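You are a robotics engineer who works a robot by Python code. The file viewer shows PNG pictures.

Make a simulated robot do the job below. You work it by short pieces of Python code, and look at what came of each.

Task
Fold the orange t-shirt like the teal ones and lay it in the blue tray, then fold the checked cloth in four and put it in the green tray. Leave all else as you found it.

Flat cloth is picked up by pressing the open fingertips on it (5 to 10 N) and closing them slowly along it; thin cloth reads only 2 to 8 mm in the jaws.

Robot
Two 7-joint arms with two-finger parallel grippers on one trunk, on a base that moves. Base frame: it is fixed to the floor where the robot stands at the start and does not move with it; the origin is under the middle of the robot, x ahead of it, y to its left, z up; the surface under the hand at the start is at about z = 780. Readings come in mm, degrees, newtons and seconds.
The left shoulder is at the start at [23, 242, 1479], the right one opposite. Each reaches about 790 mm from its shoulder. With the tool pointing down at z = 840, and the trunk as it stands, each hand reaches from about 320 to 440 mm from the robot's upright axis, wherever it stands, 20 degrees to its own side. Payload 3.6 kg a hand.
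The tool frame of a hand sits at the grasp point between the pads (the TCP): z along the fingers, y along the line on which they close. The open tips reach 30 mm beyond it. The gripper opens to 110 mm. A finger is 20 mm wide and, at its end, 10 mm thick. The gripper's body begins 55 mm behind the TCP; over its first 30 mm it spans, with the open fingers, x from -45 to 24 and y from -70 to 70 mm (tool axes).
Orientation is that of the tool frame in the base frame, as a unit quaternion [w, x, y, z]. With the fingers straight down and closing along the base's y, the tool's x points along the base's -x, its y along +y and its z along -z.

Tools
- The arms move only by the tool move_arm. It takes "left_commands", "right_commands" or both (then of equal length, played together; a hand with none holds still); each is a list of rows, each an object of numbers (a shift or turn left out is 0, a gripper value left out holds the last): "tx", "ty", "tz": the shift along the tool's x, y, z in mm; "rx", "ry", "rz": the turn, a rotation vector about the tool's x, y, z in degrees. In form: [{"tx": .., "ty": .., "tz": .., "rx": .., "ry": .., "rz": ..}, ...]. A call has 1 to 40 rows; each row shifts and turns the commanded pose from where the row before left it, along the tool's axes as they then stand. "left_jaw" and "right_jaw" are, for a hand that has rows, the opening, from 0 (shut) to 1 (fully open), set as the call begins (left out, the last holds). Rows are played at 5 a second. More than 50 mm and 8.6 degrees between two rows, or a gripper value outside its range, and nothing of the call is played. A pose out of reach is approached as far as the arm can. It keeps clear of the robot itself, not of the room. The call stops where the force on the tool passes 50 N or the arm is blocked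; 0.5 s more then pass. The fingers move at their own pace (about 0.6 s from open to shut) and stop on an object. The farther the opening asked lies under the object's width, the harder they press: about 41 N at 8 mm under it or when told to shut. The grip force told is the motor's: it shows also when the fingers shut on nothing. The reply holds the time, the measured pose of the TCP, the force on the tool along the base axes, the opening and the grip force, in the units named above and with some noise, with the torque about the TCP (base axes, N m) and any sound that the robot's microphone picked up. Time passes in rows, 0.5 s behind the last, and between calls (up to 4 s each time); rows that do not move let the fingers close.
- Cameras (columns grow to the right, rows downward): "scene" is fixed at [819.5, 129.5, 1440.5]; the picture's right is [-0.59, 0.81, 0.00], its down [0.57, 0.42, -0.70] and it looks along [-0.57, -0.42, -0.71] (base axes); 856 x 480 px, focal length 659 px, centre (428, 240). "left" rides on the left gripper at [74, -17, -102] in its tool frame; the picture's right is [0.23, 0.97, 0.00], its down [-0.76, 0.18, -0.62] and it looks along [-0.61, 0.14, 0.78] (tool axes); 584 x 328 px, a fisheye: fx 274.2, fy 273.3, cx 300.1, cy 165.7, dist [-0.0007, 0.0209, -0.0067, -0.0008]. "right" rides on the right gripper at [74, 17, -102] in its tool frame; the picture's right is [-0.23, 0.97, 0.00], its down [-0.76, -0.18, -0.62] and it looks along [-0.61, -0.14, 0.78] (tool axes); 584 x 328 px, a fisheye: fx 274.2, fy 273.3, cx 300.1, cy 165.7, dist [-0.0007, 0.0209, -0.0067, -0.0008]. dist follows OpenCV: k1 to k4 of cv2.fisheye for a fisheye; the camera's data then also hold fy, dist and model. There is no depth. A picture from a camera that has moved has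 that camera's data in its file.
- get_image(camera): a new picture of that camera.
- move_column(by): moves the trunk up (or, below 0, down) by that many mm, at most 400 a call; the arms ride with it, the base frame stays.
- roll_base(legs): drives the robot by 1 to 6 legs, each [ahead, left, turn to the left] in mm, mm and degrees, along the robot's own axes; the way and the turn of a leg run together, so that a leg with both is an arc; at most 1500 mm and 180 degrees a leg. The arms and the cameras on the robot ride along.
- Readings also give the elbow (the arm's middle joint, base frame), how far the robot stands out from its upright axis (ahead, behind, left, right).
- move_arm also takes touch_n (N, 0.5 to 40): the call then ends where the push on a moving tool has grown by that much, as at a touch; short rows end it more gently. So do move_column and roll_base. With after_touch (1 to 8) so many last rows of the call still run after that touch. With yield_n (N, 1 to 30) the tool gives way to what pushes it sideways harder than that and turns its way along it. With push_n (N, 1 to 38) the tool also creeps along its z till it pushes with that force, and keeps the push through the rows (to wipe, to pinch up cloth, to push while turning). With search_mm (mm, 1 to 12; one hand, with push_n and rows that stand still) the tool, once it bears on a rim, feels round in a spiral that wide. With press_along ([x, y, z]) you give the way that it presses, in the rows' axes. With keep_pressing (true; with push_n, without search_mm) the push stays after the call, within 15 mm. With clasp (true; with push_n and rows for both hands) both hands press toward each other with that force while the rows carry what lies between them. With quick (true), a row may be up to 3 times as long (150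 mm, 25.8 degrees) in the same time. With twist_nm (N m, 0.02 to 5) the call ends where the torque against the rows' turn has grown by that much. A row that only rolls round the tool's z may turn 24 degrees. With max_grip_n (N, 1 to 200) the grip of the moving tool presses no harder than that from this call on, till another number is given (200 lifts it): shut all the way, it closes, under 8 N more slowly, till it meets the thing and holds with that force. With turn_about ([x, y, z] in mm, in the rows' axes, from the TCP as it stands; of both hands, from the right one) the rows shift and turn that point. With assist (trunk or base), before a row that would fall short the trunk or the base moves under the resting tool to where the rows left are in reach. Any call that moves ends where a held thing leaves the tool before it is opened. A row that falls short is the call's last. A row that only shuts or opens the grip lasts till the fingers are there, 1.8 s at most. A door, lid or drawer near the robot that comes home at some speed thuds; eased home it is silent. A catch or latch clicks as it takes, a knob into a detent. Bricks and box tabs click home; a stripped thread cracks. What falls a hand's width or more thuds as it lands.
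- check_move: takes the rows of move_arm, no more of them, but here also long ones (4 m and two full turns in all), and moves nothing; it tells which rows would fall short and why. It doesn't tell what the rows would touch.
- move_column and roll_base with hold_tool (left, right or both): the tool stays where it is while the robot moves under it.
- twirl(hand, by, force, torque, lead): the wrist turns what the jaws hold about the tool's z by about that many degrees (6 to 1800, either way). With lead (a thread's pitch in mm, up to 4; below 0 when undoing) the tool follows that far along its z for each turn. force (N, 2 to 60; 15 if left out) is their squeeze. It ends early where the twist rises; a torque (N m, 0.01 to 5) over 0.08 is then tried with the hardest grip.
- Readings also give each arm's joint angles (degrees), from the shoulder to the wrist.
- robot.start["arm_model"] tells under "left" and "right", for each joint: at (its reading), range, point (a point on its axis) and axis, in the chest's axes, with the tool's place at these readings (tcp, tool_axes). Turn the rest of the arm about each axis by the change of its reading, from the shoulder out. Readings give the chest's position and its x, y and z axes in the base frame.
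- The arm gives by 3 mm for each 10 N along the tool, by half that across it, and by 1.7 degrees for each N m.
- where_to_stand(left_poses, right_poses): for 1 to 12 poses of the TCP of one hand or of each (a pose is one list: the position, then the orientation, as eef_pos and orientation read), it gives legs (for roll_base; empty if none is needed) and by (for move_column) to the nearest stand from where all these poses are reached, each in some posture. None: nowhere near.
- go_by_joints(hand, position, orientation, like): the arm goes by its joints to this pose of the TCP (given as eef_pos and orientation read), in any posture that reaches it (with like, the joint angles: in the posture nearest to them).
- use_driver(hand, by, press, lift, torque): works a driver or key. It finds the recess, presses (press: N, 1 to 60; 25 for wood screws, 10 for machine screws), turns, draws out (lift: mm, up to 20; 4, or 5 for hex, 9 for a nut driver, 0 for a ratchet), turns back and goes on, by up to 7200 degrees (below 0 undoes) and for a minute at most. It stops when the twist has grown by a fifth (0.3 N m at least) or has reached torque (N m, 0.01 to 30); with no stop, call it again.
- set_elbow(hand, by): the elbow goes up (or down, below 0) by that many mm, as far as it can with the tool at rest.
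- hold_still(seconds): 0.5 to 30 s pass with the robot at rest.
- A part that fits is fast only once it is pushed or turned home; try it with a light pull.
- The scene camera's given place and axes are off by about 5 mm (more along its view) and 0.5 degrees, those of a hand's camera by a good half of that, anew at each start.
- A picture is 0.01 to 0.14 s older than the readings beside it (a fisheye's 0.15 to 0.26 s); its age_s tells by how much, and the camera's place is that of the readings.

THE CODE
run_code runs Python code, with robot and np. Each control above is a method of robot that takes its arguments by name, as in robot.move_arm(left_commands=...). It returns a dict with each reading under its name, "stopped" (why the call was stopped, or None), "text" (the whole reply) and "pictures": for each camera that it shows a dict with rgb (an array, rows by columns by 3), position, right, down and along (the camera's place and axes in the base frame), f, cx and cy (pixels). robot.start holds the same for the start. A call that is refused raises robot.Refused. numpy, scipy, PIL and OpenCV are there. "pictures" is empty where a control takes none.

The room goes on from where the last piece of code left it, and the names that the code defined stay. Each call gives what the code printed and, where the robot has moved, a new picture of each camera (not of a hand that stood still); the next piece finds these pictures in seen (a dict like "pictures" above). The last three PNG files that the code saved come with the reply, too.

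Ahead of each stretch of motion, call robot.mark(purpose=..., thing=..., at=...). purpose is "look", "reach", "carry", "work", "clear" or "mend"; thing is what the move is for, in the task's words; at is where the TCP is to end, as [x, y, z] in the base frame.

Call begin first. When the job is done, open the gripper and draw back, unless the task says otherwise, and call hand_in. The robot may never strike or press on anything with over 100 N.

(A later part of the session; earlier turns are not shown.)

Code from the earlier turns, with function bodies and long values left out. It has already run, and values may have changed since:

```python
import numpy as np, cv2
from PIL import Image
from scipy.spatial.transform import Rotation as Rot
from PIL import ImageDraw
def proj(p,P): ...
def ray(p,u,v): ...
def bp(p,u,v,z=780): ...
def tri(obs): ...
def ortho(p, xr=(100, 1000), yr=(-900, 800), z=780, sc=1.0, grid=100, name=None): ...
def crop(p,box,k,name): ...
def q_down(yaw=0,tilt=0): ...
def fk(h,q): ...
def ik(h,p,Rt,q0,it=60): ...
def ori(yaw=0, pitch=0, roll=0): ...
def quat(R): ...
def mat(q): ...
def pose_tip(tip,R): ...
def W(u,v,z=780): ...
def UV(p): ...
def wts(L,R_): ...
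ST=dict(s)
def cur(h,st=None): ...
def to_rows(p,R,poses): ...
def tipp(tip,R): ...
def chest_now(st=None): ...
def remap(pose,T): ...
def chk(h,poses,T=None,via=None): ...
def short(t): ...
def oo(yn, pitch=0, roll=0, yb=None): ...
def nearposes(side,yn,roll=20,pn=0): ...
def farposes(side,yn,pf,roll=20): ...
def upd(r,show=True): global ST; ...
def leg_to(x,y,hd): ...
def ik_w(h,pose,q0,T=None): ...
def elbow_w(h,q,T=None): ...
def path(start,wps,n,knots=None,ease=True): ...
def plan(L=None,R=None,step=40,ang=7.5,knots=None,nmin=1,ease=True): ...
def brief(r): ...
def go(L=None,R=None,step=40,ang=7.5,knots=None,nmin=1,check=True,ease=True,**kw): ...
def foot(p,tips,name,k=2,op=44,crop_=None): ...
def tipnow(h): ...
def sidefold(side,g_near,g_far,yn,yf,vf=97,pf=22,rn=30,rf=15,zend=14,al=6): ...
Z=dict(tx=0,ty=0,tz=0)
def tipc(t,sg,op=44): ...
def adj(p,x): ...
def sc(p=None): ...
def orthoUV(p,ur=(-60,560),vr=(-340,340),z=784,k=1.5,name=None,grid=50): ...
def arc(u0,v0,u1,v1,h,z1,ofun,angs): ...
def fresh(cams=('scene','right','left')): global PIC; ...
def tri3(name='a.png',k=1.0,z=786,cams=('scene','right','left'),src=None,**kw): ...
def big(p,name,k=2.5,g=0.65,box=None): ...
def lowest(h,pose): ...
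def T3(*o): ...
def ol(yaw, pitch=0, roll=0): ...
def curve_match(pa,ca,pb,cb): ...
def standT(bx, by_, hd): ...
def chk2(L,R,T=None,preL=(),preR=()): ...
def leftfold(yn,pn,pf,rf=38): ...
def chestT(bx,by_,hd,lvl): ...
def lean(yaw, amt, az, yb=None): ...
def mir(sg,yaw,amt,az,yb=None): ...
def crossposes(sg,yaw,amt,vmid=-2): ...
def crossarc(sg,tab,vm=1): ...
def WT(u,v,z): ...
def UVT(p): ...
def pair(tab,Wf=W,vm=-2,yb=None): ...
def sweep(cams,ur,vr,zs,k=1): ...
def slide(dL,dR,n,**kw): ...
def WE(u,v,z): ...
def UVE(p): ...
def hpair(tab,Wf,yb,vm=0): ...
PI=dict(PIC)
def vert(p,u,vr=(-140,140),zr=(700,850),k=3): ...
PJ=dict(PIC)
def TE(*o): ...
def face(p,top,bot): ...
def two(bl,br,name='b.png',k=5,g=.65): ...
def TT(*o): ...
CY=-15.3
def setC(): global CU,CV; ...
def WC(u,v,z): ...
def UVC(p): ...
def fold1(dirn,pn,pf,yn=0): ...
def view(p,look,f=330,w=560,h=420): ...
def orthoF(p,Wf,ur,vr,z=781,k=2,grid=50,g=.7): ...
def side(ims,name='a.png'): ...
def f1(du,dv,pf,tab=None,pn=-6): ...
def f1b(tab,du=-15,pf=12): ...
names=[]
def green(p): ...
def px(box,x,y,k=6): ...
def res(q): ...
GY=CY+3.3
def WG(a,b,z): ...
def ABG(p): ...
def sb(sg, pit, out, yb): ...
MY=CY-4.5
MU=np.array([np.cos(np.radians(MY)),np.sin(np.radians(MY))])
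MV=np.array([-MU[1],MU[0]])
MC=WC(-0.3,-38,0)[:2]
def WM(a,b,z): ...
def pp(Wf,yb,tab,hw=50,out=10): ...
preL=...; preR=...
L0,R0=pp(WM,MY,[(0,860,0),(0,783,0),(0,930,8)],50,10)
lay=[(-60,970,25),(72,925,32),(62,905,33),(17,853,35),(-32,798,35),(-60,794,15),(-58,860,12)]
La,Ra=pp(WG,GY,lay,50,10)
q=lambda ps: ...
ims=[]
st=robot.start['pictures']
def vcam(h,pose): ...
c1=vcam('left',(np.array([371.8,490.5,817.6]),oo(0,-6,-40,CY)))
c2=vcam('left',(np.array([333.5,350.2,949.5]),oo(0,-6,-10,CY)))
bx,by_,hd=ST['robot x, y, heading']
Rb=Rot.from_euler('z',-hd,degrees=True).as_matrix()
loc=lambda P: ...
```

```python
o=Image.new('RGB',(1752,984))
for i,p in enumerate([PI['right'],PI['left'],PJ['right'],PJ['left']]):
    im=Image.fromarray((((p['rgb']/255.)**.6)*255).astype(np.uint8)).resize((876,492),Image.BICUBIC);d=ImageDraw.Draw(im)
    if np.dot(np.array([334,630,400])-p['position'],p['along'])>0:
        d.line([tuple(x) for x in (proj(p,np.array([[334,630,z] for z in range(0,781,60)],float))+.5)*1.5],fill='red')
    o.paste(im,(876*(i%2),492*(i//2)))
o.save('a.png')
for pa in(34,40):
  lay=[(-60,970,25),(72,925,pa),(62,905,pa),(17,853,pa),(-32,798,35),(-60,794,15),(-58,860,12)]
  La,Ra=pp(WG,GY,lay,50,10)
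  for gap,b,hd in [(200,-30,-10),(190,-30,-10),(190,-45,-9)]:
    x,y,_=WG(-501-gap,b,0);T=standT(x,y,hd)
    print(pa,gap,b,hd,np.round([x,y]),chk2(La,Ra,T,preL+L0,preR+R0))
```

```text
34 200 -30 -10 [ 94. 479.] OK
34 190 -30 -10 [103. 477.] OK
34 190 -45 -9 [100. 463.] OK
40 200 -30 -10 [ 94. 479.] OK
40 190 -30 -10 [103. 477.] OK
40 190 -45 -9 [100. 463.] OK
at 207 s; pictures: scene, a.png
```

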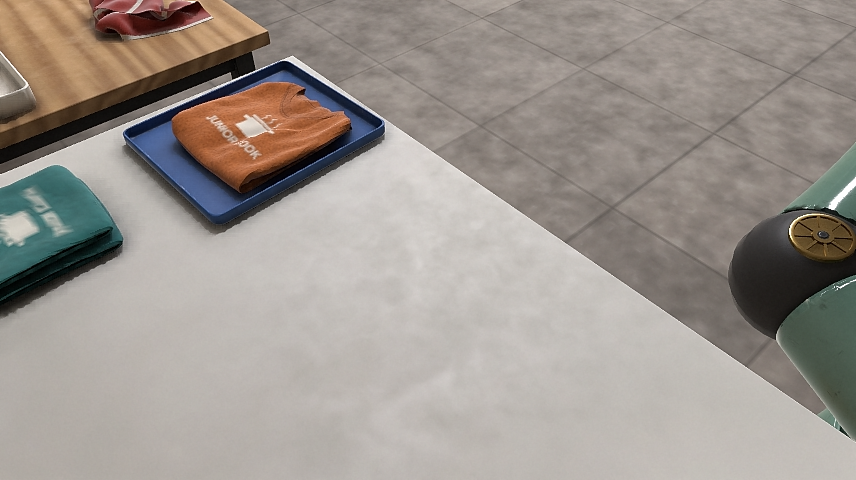

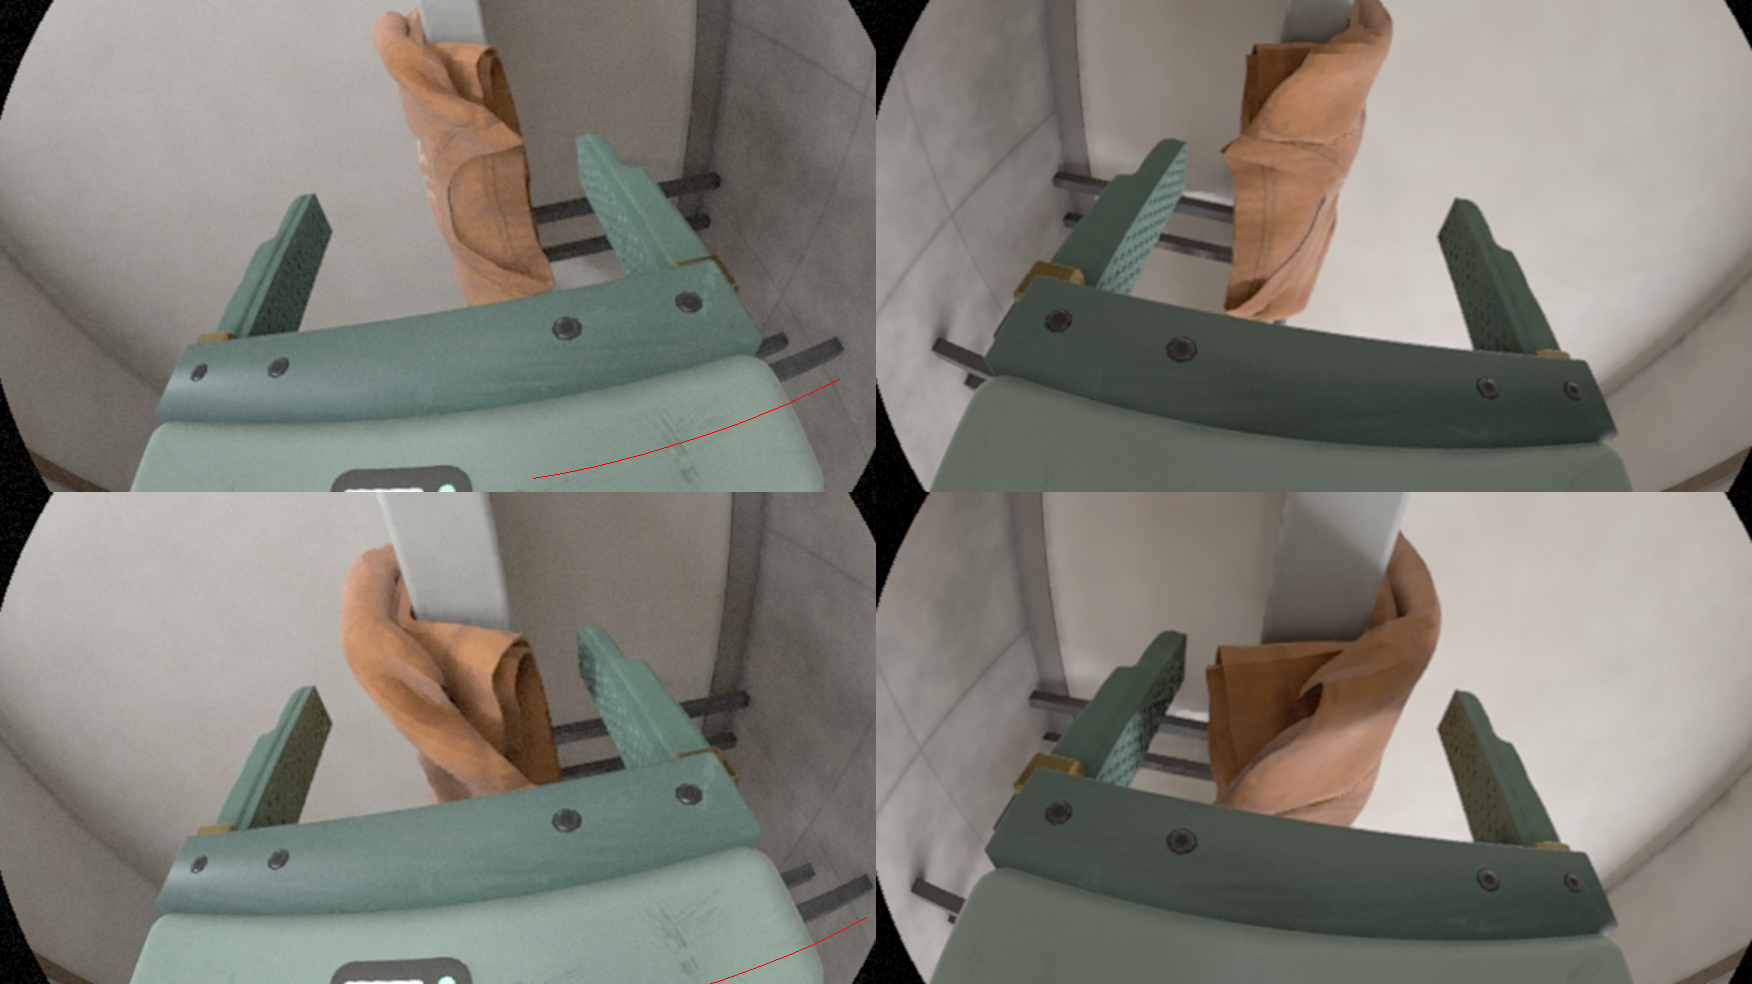

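```python
L,R=pp(WM,MY,[(0,840,0),(0,797,0)],50,8)
preL=[tipp(WC(-62,48,880),oo(-50,-3,-4,CY))];preR=[tipp(WC(70,-65,880),oo(50,6,6,CY))]
cm=plan(preL+L,preR+R,step=35,ang=8.2);print(len(cm['left_commands']),robot.check_move(**cm)['text'])
robot.mark(purpose='reach',thing='checked cloth',at=[float(x) for x in L[-1][0]])
r=go(preL+L,preR+R,step=35,ang=8.2,left_jaw=41/110,right_jaw=41/110)
fresh(('right','left'))
tl,Rl=tipnow('left');tr,Rr=tipnow('right');print(UVC(tl),tl[2],UVC(tr),tr[2])
foot(PIC['left'],[(np.r_[tl[:2],784],Rl,'yellow')],'l.png',op=41)
foot(PIC['right'],[(np.r_[tr[:2],784],Rr,'yellow')],'r.png',op=41)
side([orthoF(PIC['left'],WM,(-170,170),(-120,120),z=784,k=2.6,grid=20),orthoF(PIC['right'],WM,(-170,170),(-120,120),z=784,k=2.6,grid=20)],'a.png')
```

```text
16 every row is in reach
16 rows
{'time': 210.7, 'stopped': None, 'left_eef_pos': [492.7, 445.6, 826.4], 'left_ft_force': [0.2, -0.6, -0.1], 'left_opening': 41.2, 'left_joint angles': [71.4, 4.7, -77.5, 82.7, 99.8, -108.1, -4.9], 'left_elbow': [378.9, 732.1, 1003.9], 'right_eef_pos': [456.0, 344.1, 826.5], 'right_ft_force': [-0.4, -0.2, -0.2], 'right_opening': 41.2, 'right_joint angles': [69.1, 45.5, -80.1, 119.7, 93.8, -97.8, 35.7], 'right_elbow': [351.2, 46.1, 1030.1]}
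{"left joints allow a turn about the tool's z of": [170.0, -180.0], "right joints allow a turn about the tool's z of": [130.0, -200.0]}
[ 3.16781433 11.95031492] 796.6931776920884 [ -4.66953203 -87.27361619] 796.797607271114
at 211 s; pictures: scene, right, left, l.png, r.png, a.png
```

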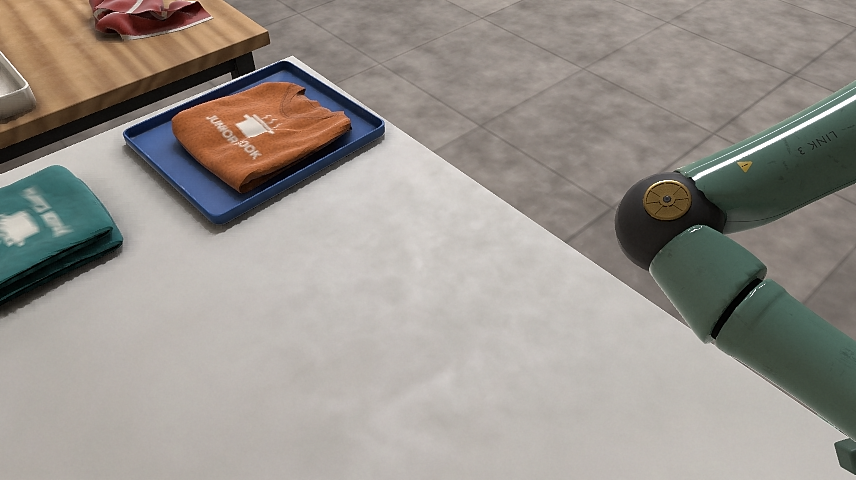

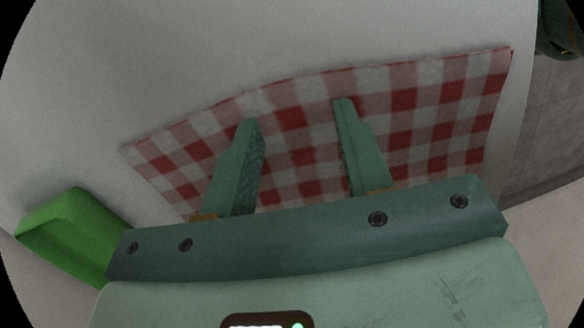

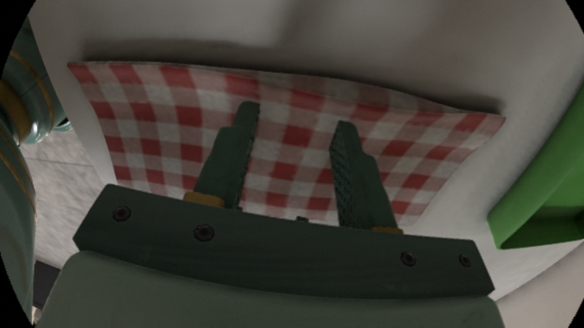

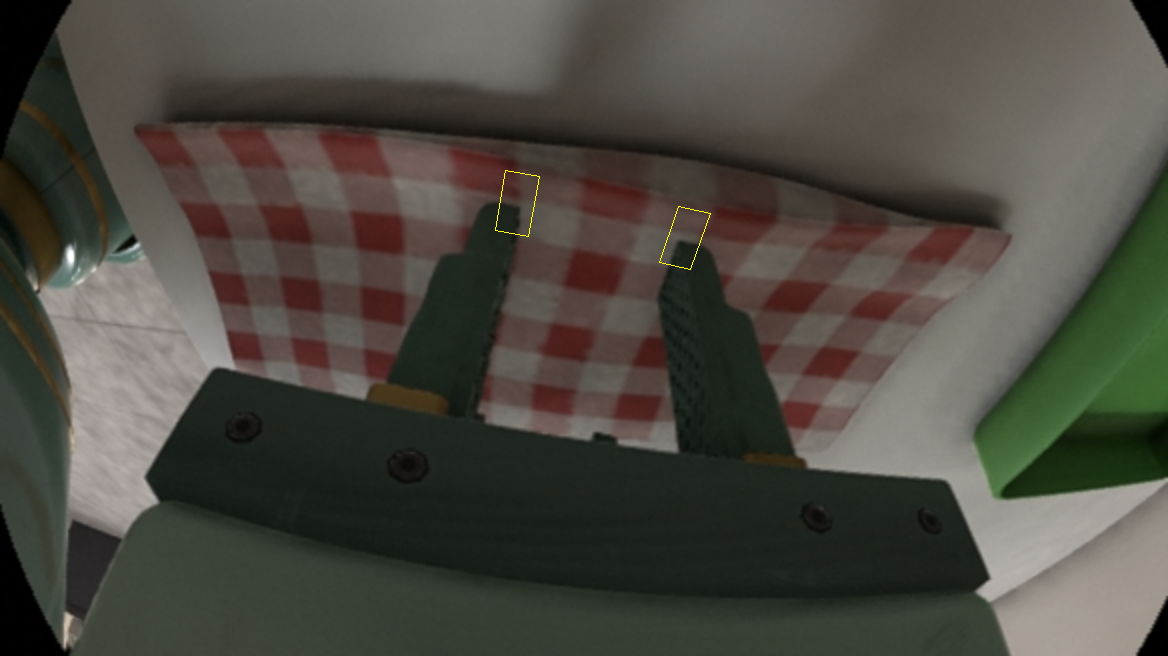

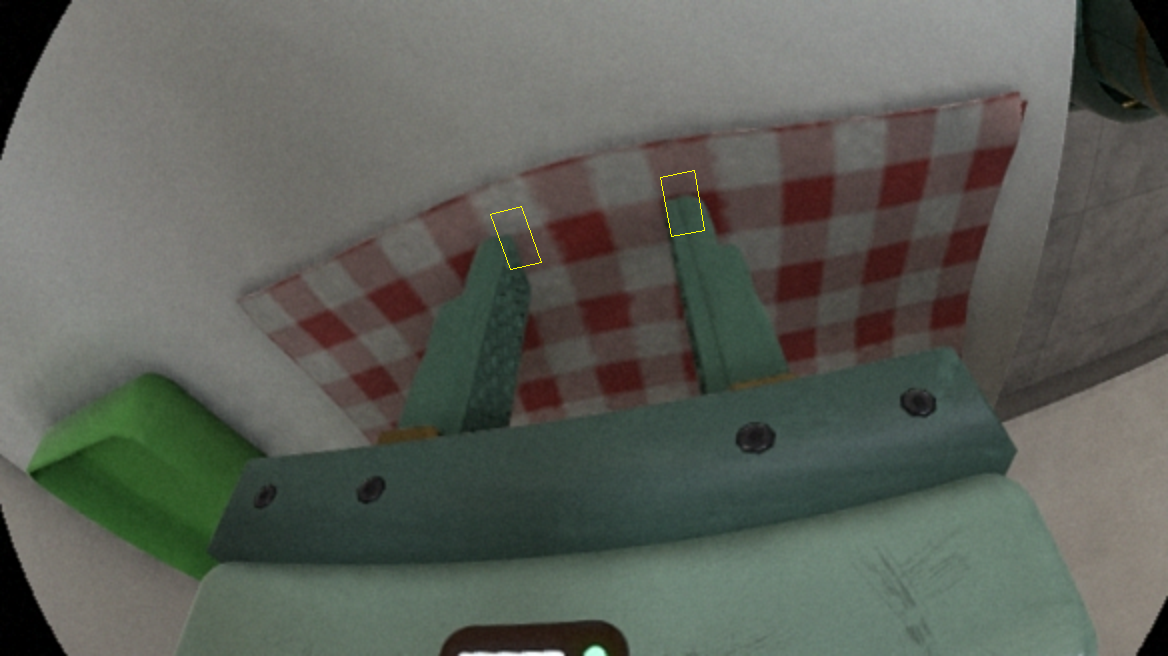

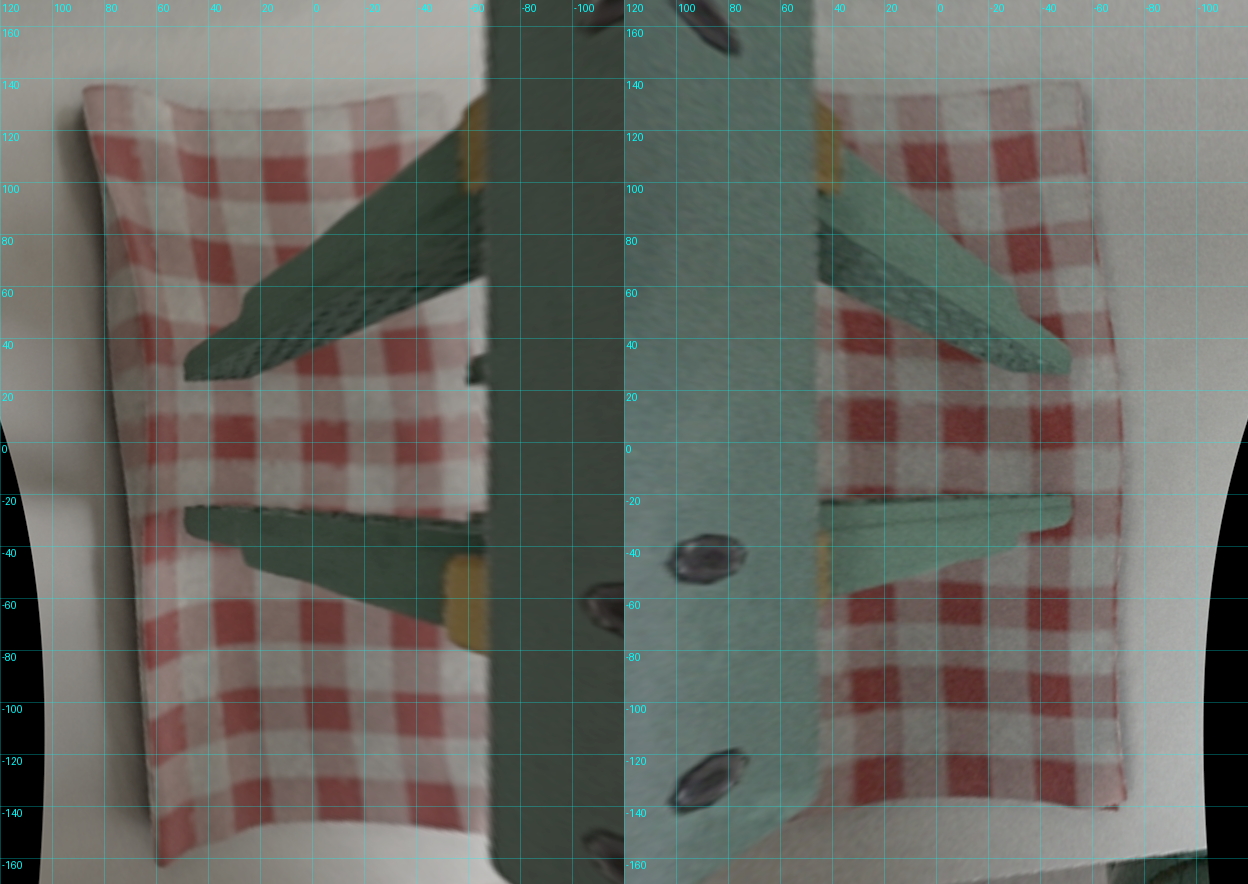

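```python
print(cur('left')[1][:,1],cur('right')[1][:,1])
robot.mark(purpose='reach',thing='checked cloth',at=[float(x) for x in tipp(WM(-4.5,48.5,784),sb(1,0,8,MY))[0]])
r=upd(robot.move_arm(left_commands=[dict(ty=-4.5,tz=2)]+[Z]*6,right_commands=[dict(ty=3.5,tz=2)]+[Z]*6,push_n=7),False);brief(r)
print(tipnow('left')[0],tipnow('right')[0])
fresh(('right','left'));two((200,60,400,180),(200,60,400,180),k=4)
if min(r['left_ft_force'][2],r['right_ft_force'][2])>4.5:
    r=upd(robot.move_arm(left_commands=[Z]*6,right_commands=[Z]*6,push_n=7,left_jaw=0,right_jaw=0),False);brief(r)
    fresh(('right','left'));big(PIC['left'],'l.png',k=2.2);big(PIC['right'],'r.png',k=2.2)
```

```text
[ 0.94202364 -0.33553192 -0.00313083] [-0.94018677  0.34065761 -0.00110713]
{'time': 212.2, 'stopped': None, 'left_eef_pos': [487.5, 444.8, 812.0], 'left_ft_force': [1.2, 0.9, 8.3], 'left_opening': 41.2, 'left_joint angles': [69.7, 4.6, -78.1, 82.3, 97.4, -106.5, -5.8], 'left_elbow': [374.0, 731.2, 996.0], 'right_eef_pos': [453.6, 347.0, 813.8], 'right_ft_force': [-0.9, -2.3, 9.3], 'right_opening': 41.2, 'right_joint angles': [67.4, 44.7, -80.6, 118.6, 91.5, -96.4, 35.0], 'right_elbow': [349.0, 49.1, 1023.2]}
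{'left_mean force': [0.07, -0.36, 1.19], 'right_mean force': [-0.04, -0.58, 1.85], "left joints allow a turn about the tool's z of": [160.0, -180.0], "right joints allow a turn about the tool's z of": [130.0, -200.0]}
[486.14103739 440.9103897  782.28427769] [455.07089393 350.95279486 784.09794816]
{'time': 214.8, 'stopped': None, 'left_eef_pos': [487.3, 444.1, 812.1], 'left_ft_force': [-1.2, 0.5, 8.9], 'left_opening': 2.0, 'left_joint angles': [69.8, 4.5, -78.3, 82.4, 97.4, -106.6, -5.8], 'left_elbow': [374.0, 731.2, 996.0], 'right_eef_pos': [453.5, 347.4, 813.9], 'right_ft_force': [-0.4, -1.1, 5.6], 'right_opening': 2.2, 'right_joint angles': [67.4, 44.8, -80.5, 118.5, 91.6, -96.3, 34.9], 'right_elbow': [349.0, 49.1, 1023.2]}
{'left_mean force': [-0.83, 0.19, 6.87], 'right_mean force': [-0.12, -0.84, 7.12], "left joints allow a turn about the tool's z of": [160.0, -180.0], "right joints allow a turn about the tool's z of": [130.0, -200.0]}
at 215 s; pictures: scene, right, left, b.png, l.png, r.png
```

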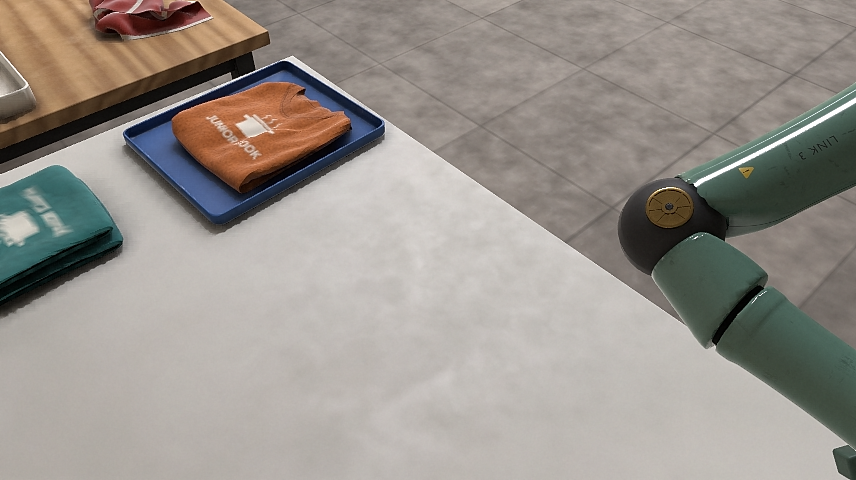

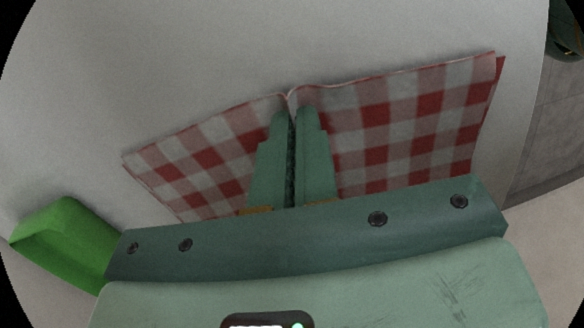

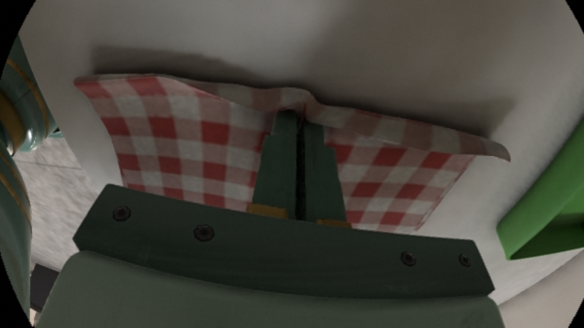

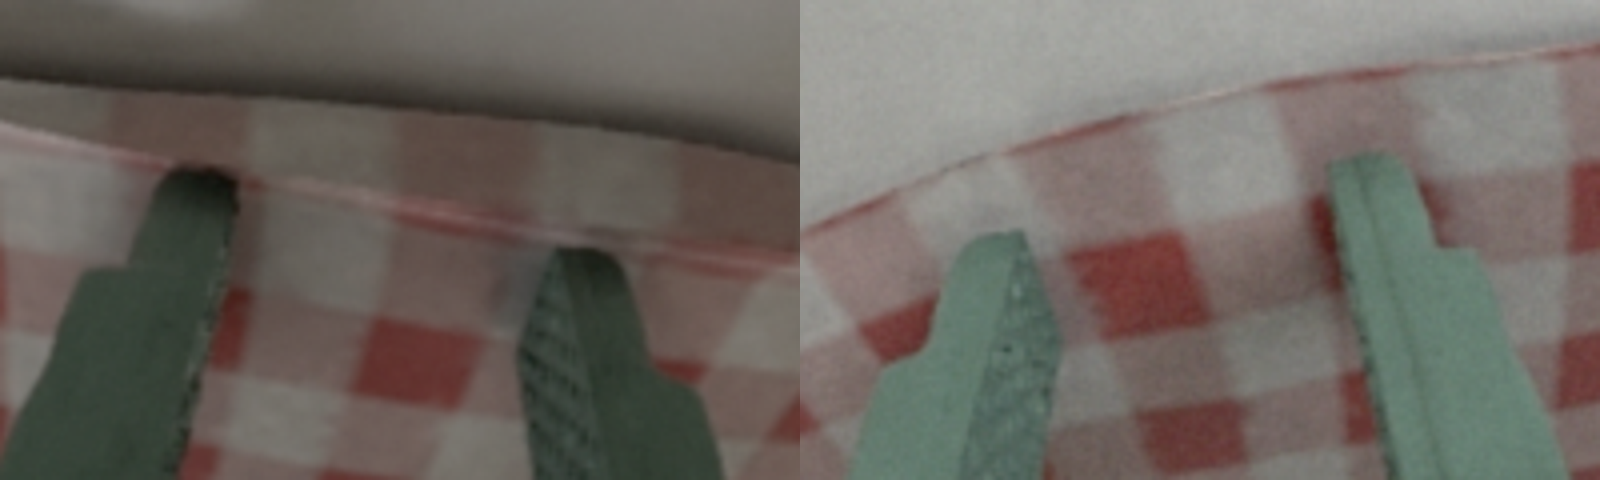

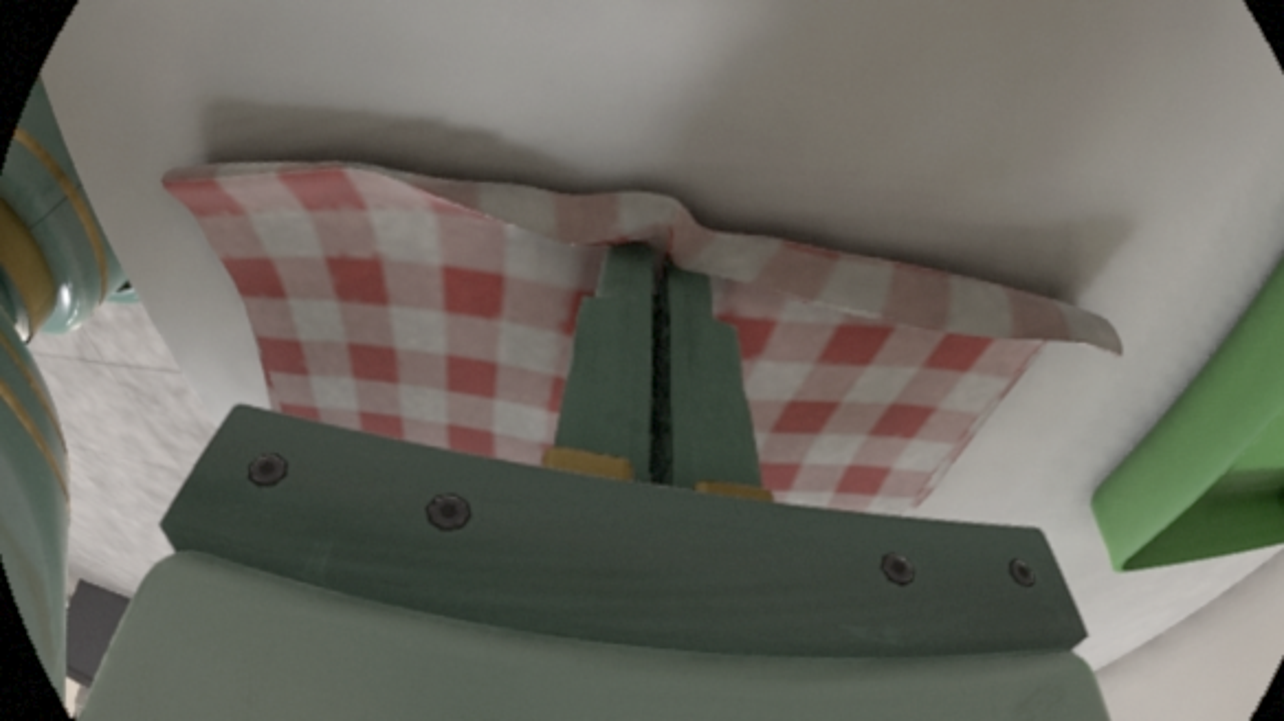

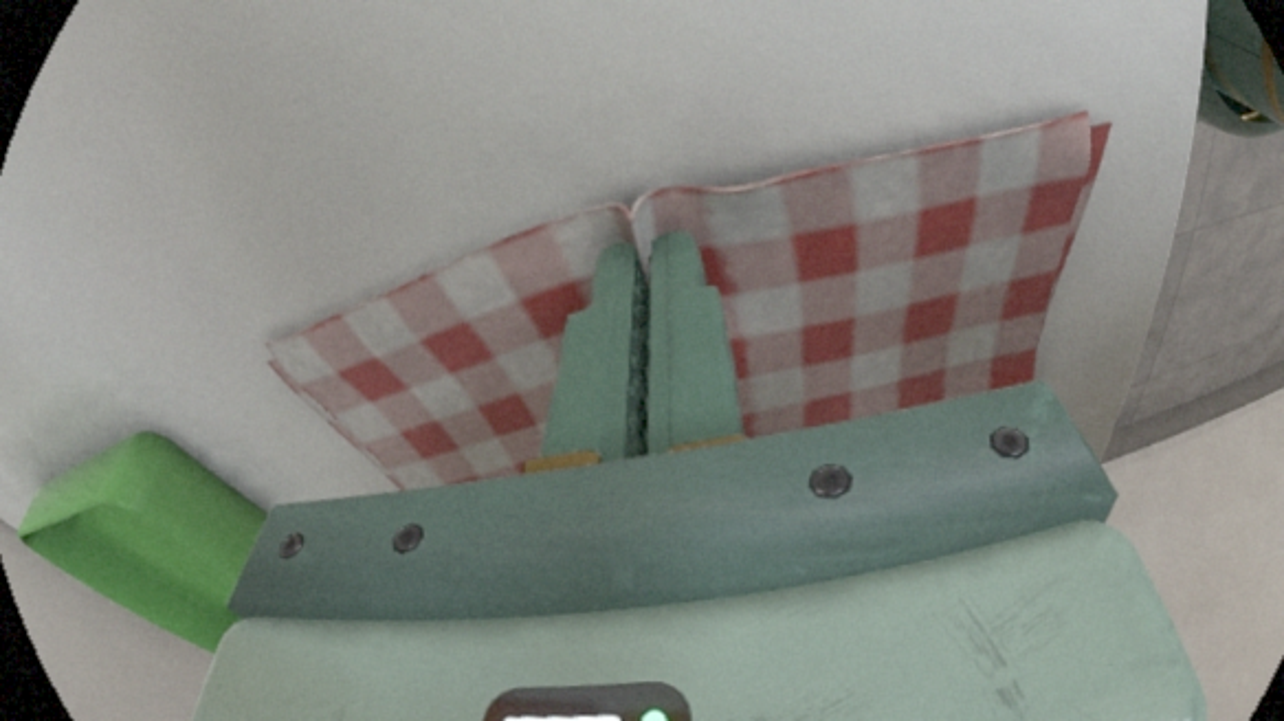

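```python
tl,Rl=tipnow('left');tr,Rr=tipnow('right')
MC2=(tl[:2]+tr[:2])/2;HW=np.linalg.norm(tl[:2]-tr[:2])/2;d=tl[:2]-tr[:2];MY2=np.degrees(np.arctan2(d[1],d[0]))-90;print(MC2,HW,MY2,MY)
L=[tipp(np.r_[tl[:2],835],Rl)];R=[tipp(np.r_[tr[:2],836],Rr)]
robot.mark(purpose='work',thing='checked cloth',at=[float(tl[0]),float(tl[1]),995.])
r=go(L,R,step=16)
fresh();big(PIC['left'],'l.png',k=2.2);big(PIC['right'],'r.png',k=2.2)
```

```text
[470.42609716 395.87305095] 47.057271251058495 -19.262582680603586 -19.8
4 rows
{'time': 216.4, 'stopped': None, 'left_eef_pos': [487.3, 444.8, 861.8], 'left_ft_force': [-0.8, -2.3, -0.2], 'left_opening': 2.0, 'left_joint angles': [75.7, 5.5, -77.7, 86.8, 105.5, -111.2, 0.1], 'left_elbow': [388.9, 737.0, 1025.0], 'right_eef_pos': [453.5, 346.7, 863.1], 'right_ft_force': [0.5, 1.4, -0.4], 'right_opening': 2.2, 'right_joint angles': [74.2, 46.1, -79.6, 122.8, 100.5, -101.1, 39.5], 'right_elbow': [359.0, 43.9, 1049.9]}
{"left joints allow a turn about the tool's z of": [180.0, -180.0], "right joints allow a turn about the tool's z of": [130.0, -210.0]}
at 217 s; pictures: scene, right, left, l.png, r.png
```

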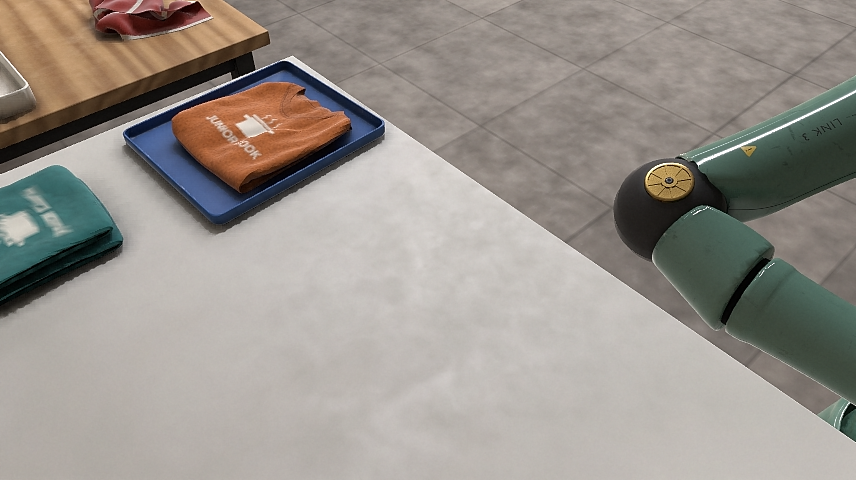

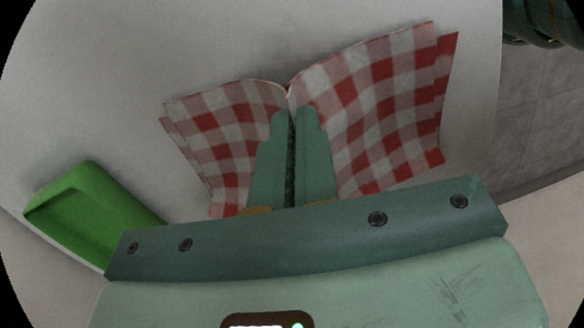

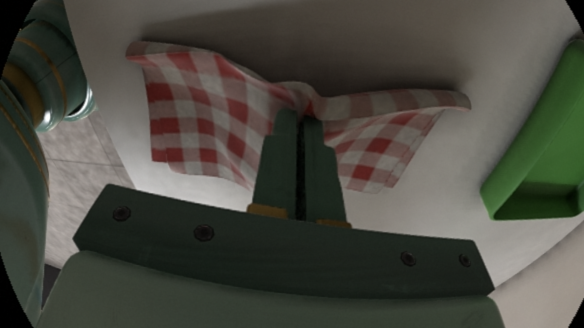

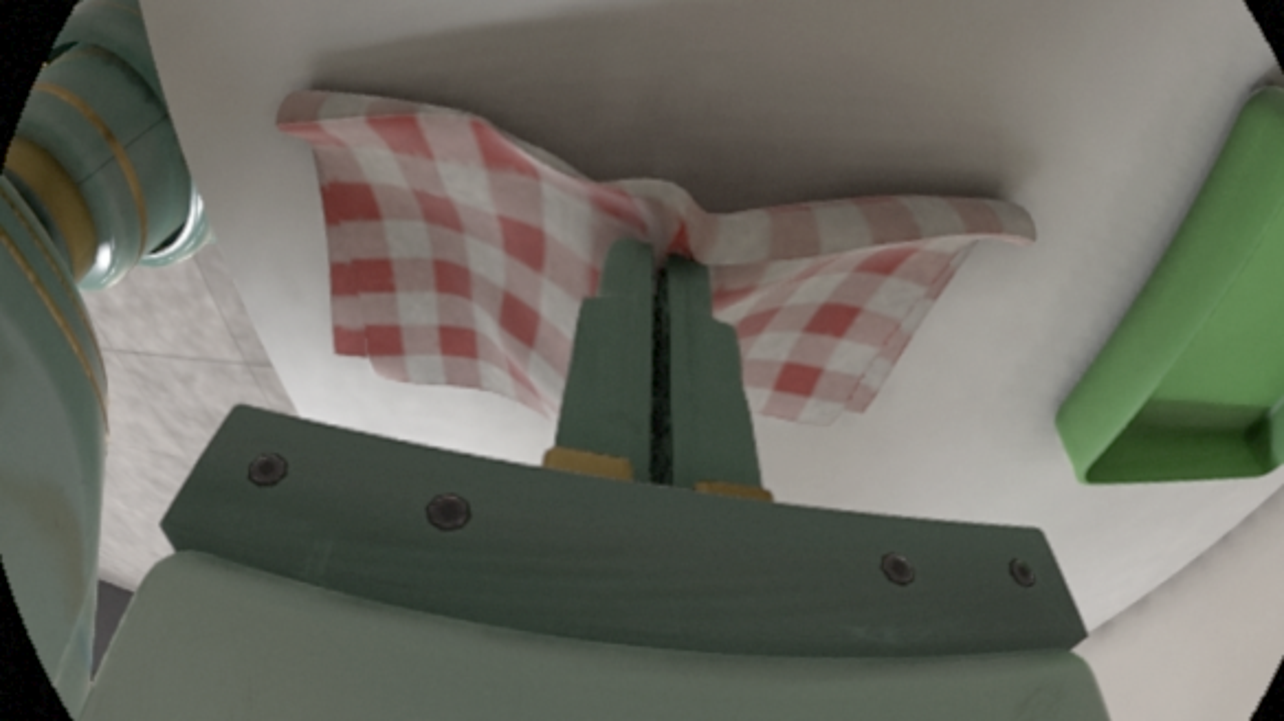

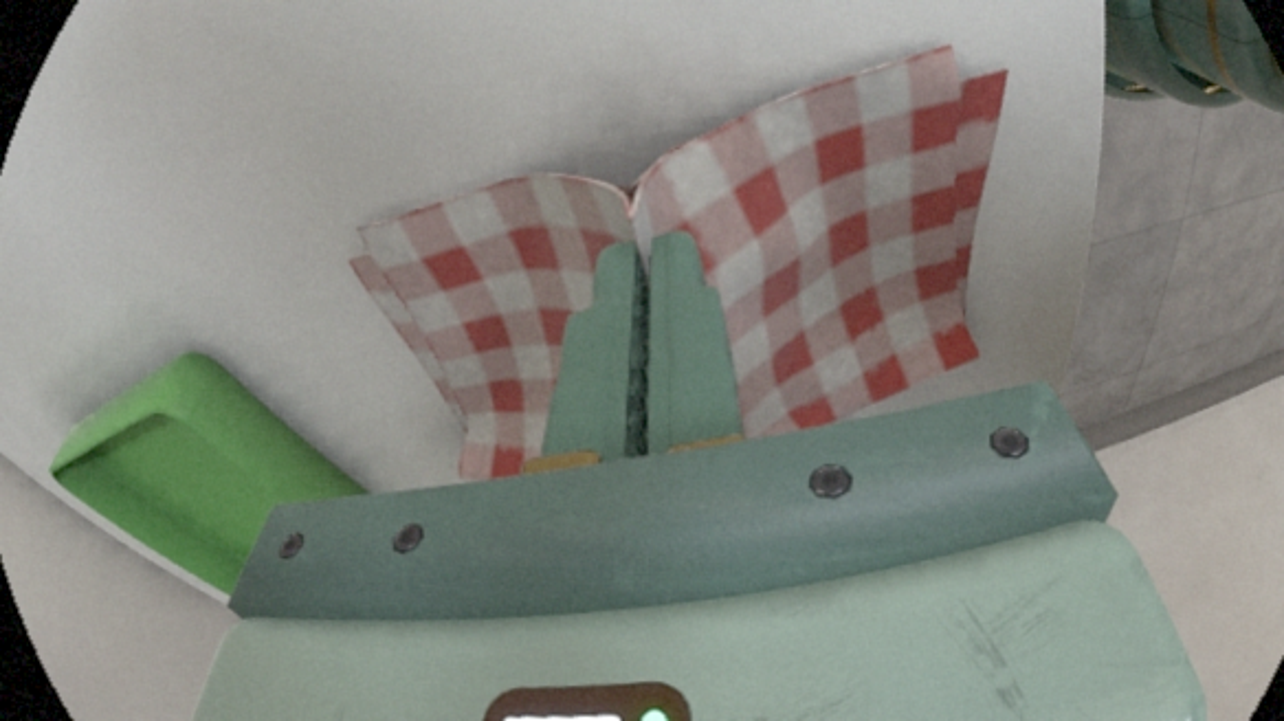

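```python
def ABM(p): d=np.array(p[:2])-MC;return np.round([d@MU,d@MV],1)
for nm,(x,y) in dict(near_bot=(1006,70),near_top=(950,47),far_bot=(350,260),far_top=(358,229)).items(): print(nm,ABM(bp(PIC['right'],x/2.2,y/2.2,783)))
acc=np.mean([robot.get_image(camera='right')['pictures']['right']['rgb'].astype(float) for i in range(6)],0)
p=dict(PIC['right']);p['rgb']=acc;big(p,'r.png',k=12,box=(235,55,345,125))
acc=np.mean([robot.get_image(camera='left')['pictures']['left']['rgb'].astype(float) for i in range(6)],0)
p=dict(PIC['left']);p['rgb']=acc;big(p,'l.png',k=9,box=(220,55,370,145),g=.55)
```

```text
near_bot [-123.7  -65.8]
near_top [-103.   -75.2]
far_bot [111.9 -47.4]
far_top [101.2 -58.5]
at 217 s; pictures: r.png, l.png
```

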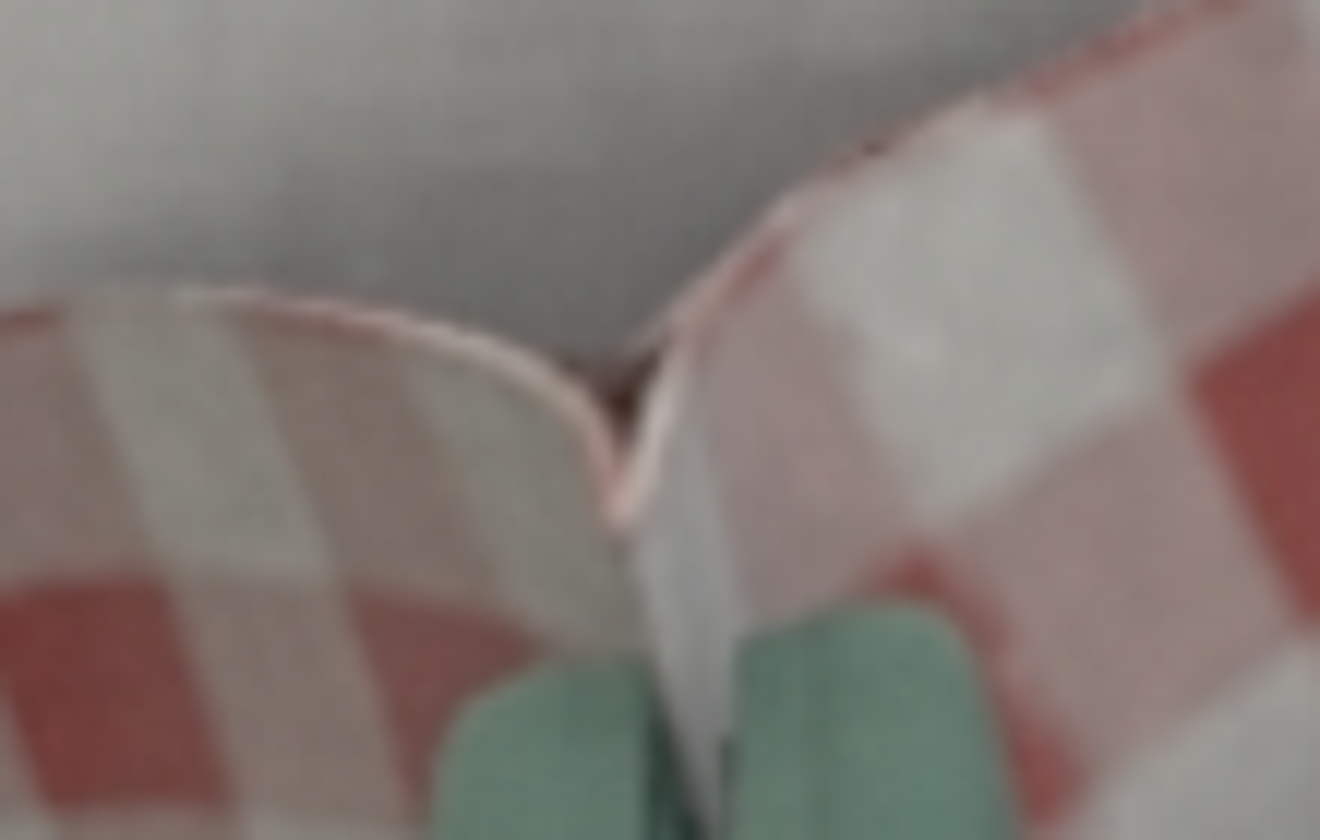

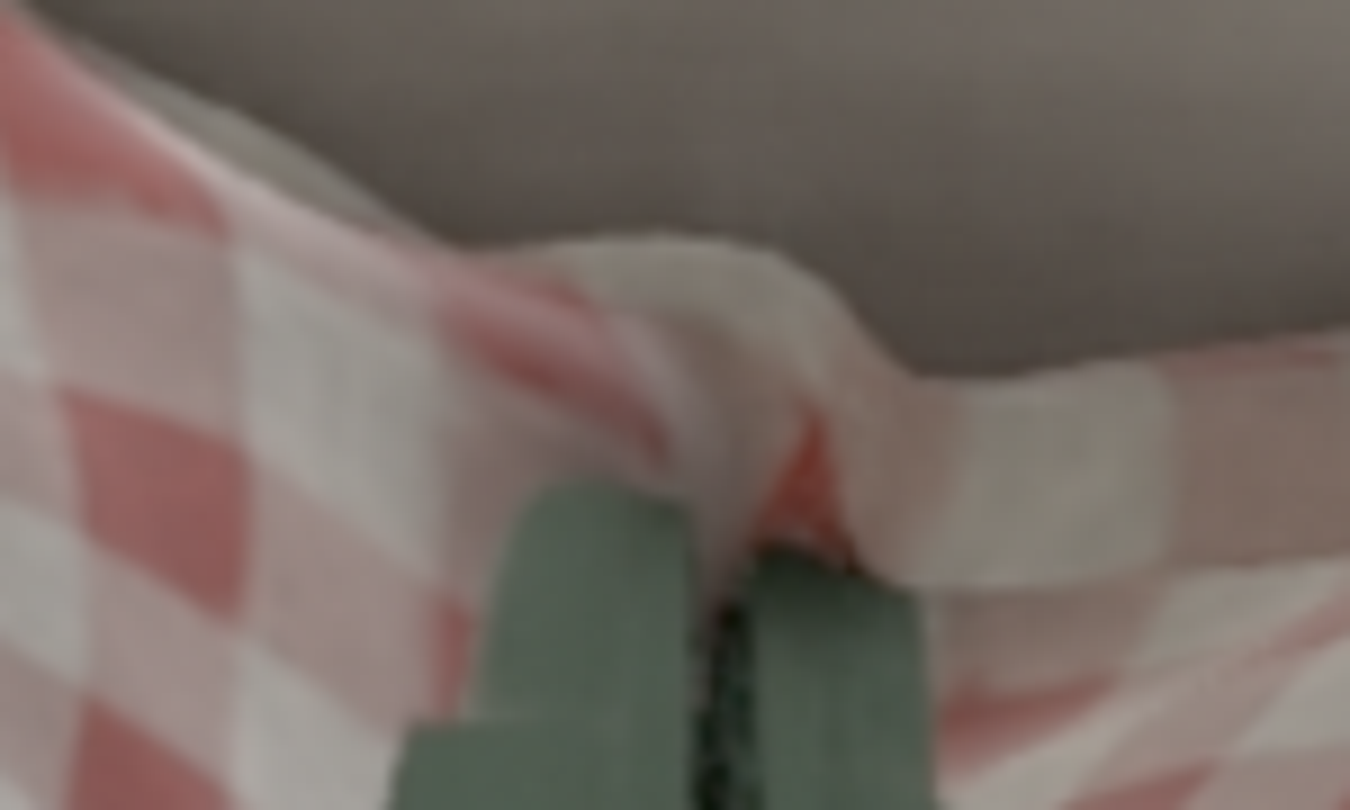

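```python
L=[tipp(np.r_[tl[:2],789],Rl)];R=[tipp(np.r_[tr[:2],790],Rr)]
robot.mark(purpose='mend',thing='checked cloth',at=[487.3,444.1,812.1])
r=go(L,R,step=11)
fresh(('right','left'));big(PIC['left'],'l.png',k=2.2);big(PIC['right'],'r.png',k=2.2)
```

```text
5 rows
{'time': 218.0, 'stopped': None, 'left_eef_pos': [487.2, 443.8, 819.8], 'left_ft_force': [-0.8, -0.2, 6.4], 'left_opening': 2.0, 'left_joint angles': [71.0, 4.7, -78.6, 83.2, 98.9, -107.0, -4.8], 'left_elbow': [377.1, 732.0, 1001.9], 'right_eef_pos': [453.8, 347.4, 819.8], 'right_ft_force': [0.2, -0.2, 0.1], 'right_opening': 2.2, 'right_joint angles': [68.4, 44.9, -80.6, 119.1, 92.6, -96.7, 35.5], 'right_elbow': [350.1, 48.9, 1026.8]}
{"left joints allow a turn about the tool's z of": [160.0, -180.0], "right joints allow a turn about the tool's z of": [130.0, -200.0]}
at 218 s; pictures: scene, right, left, l.png, r.png
```

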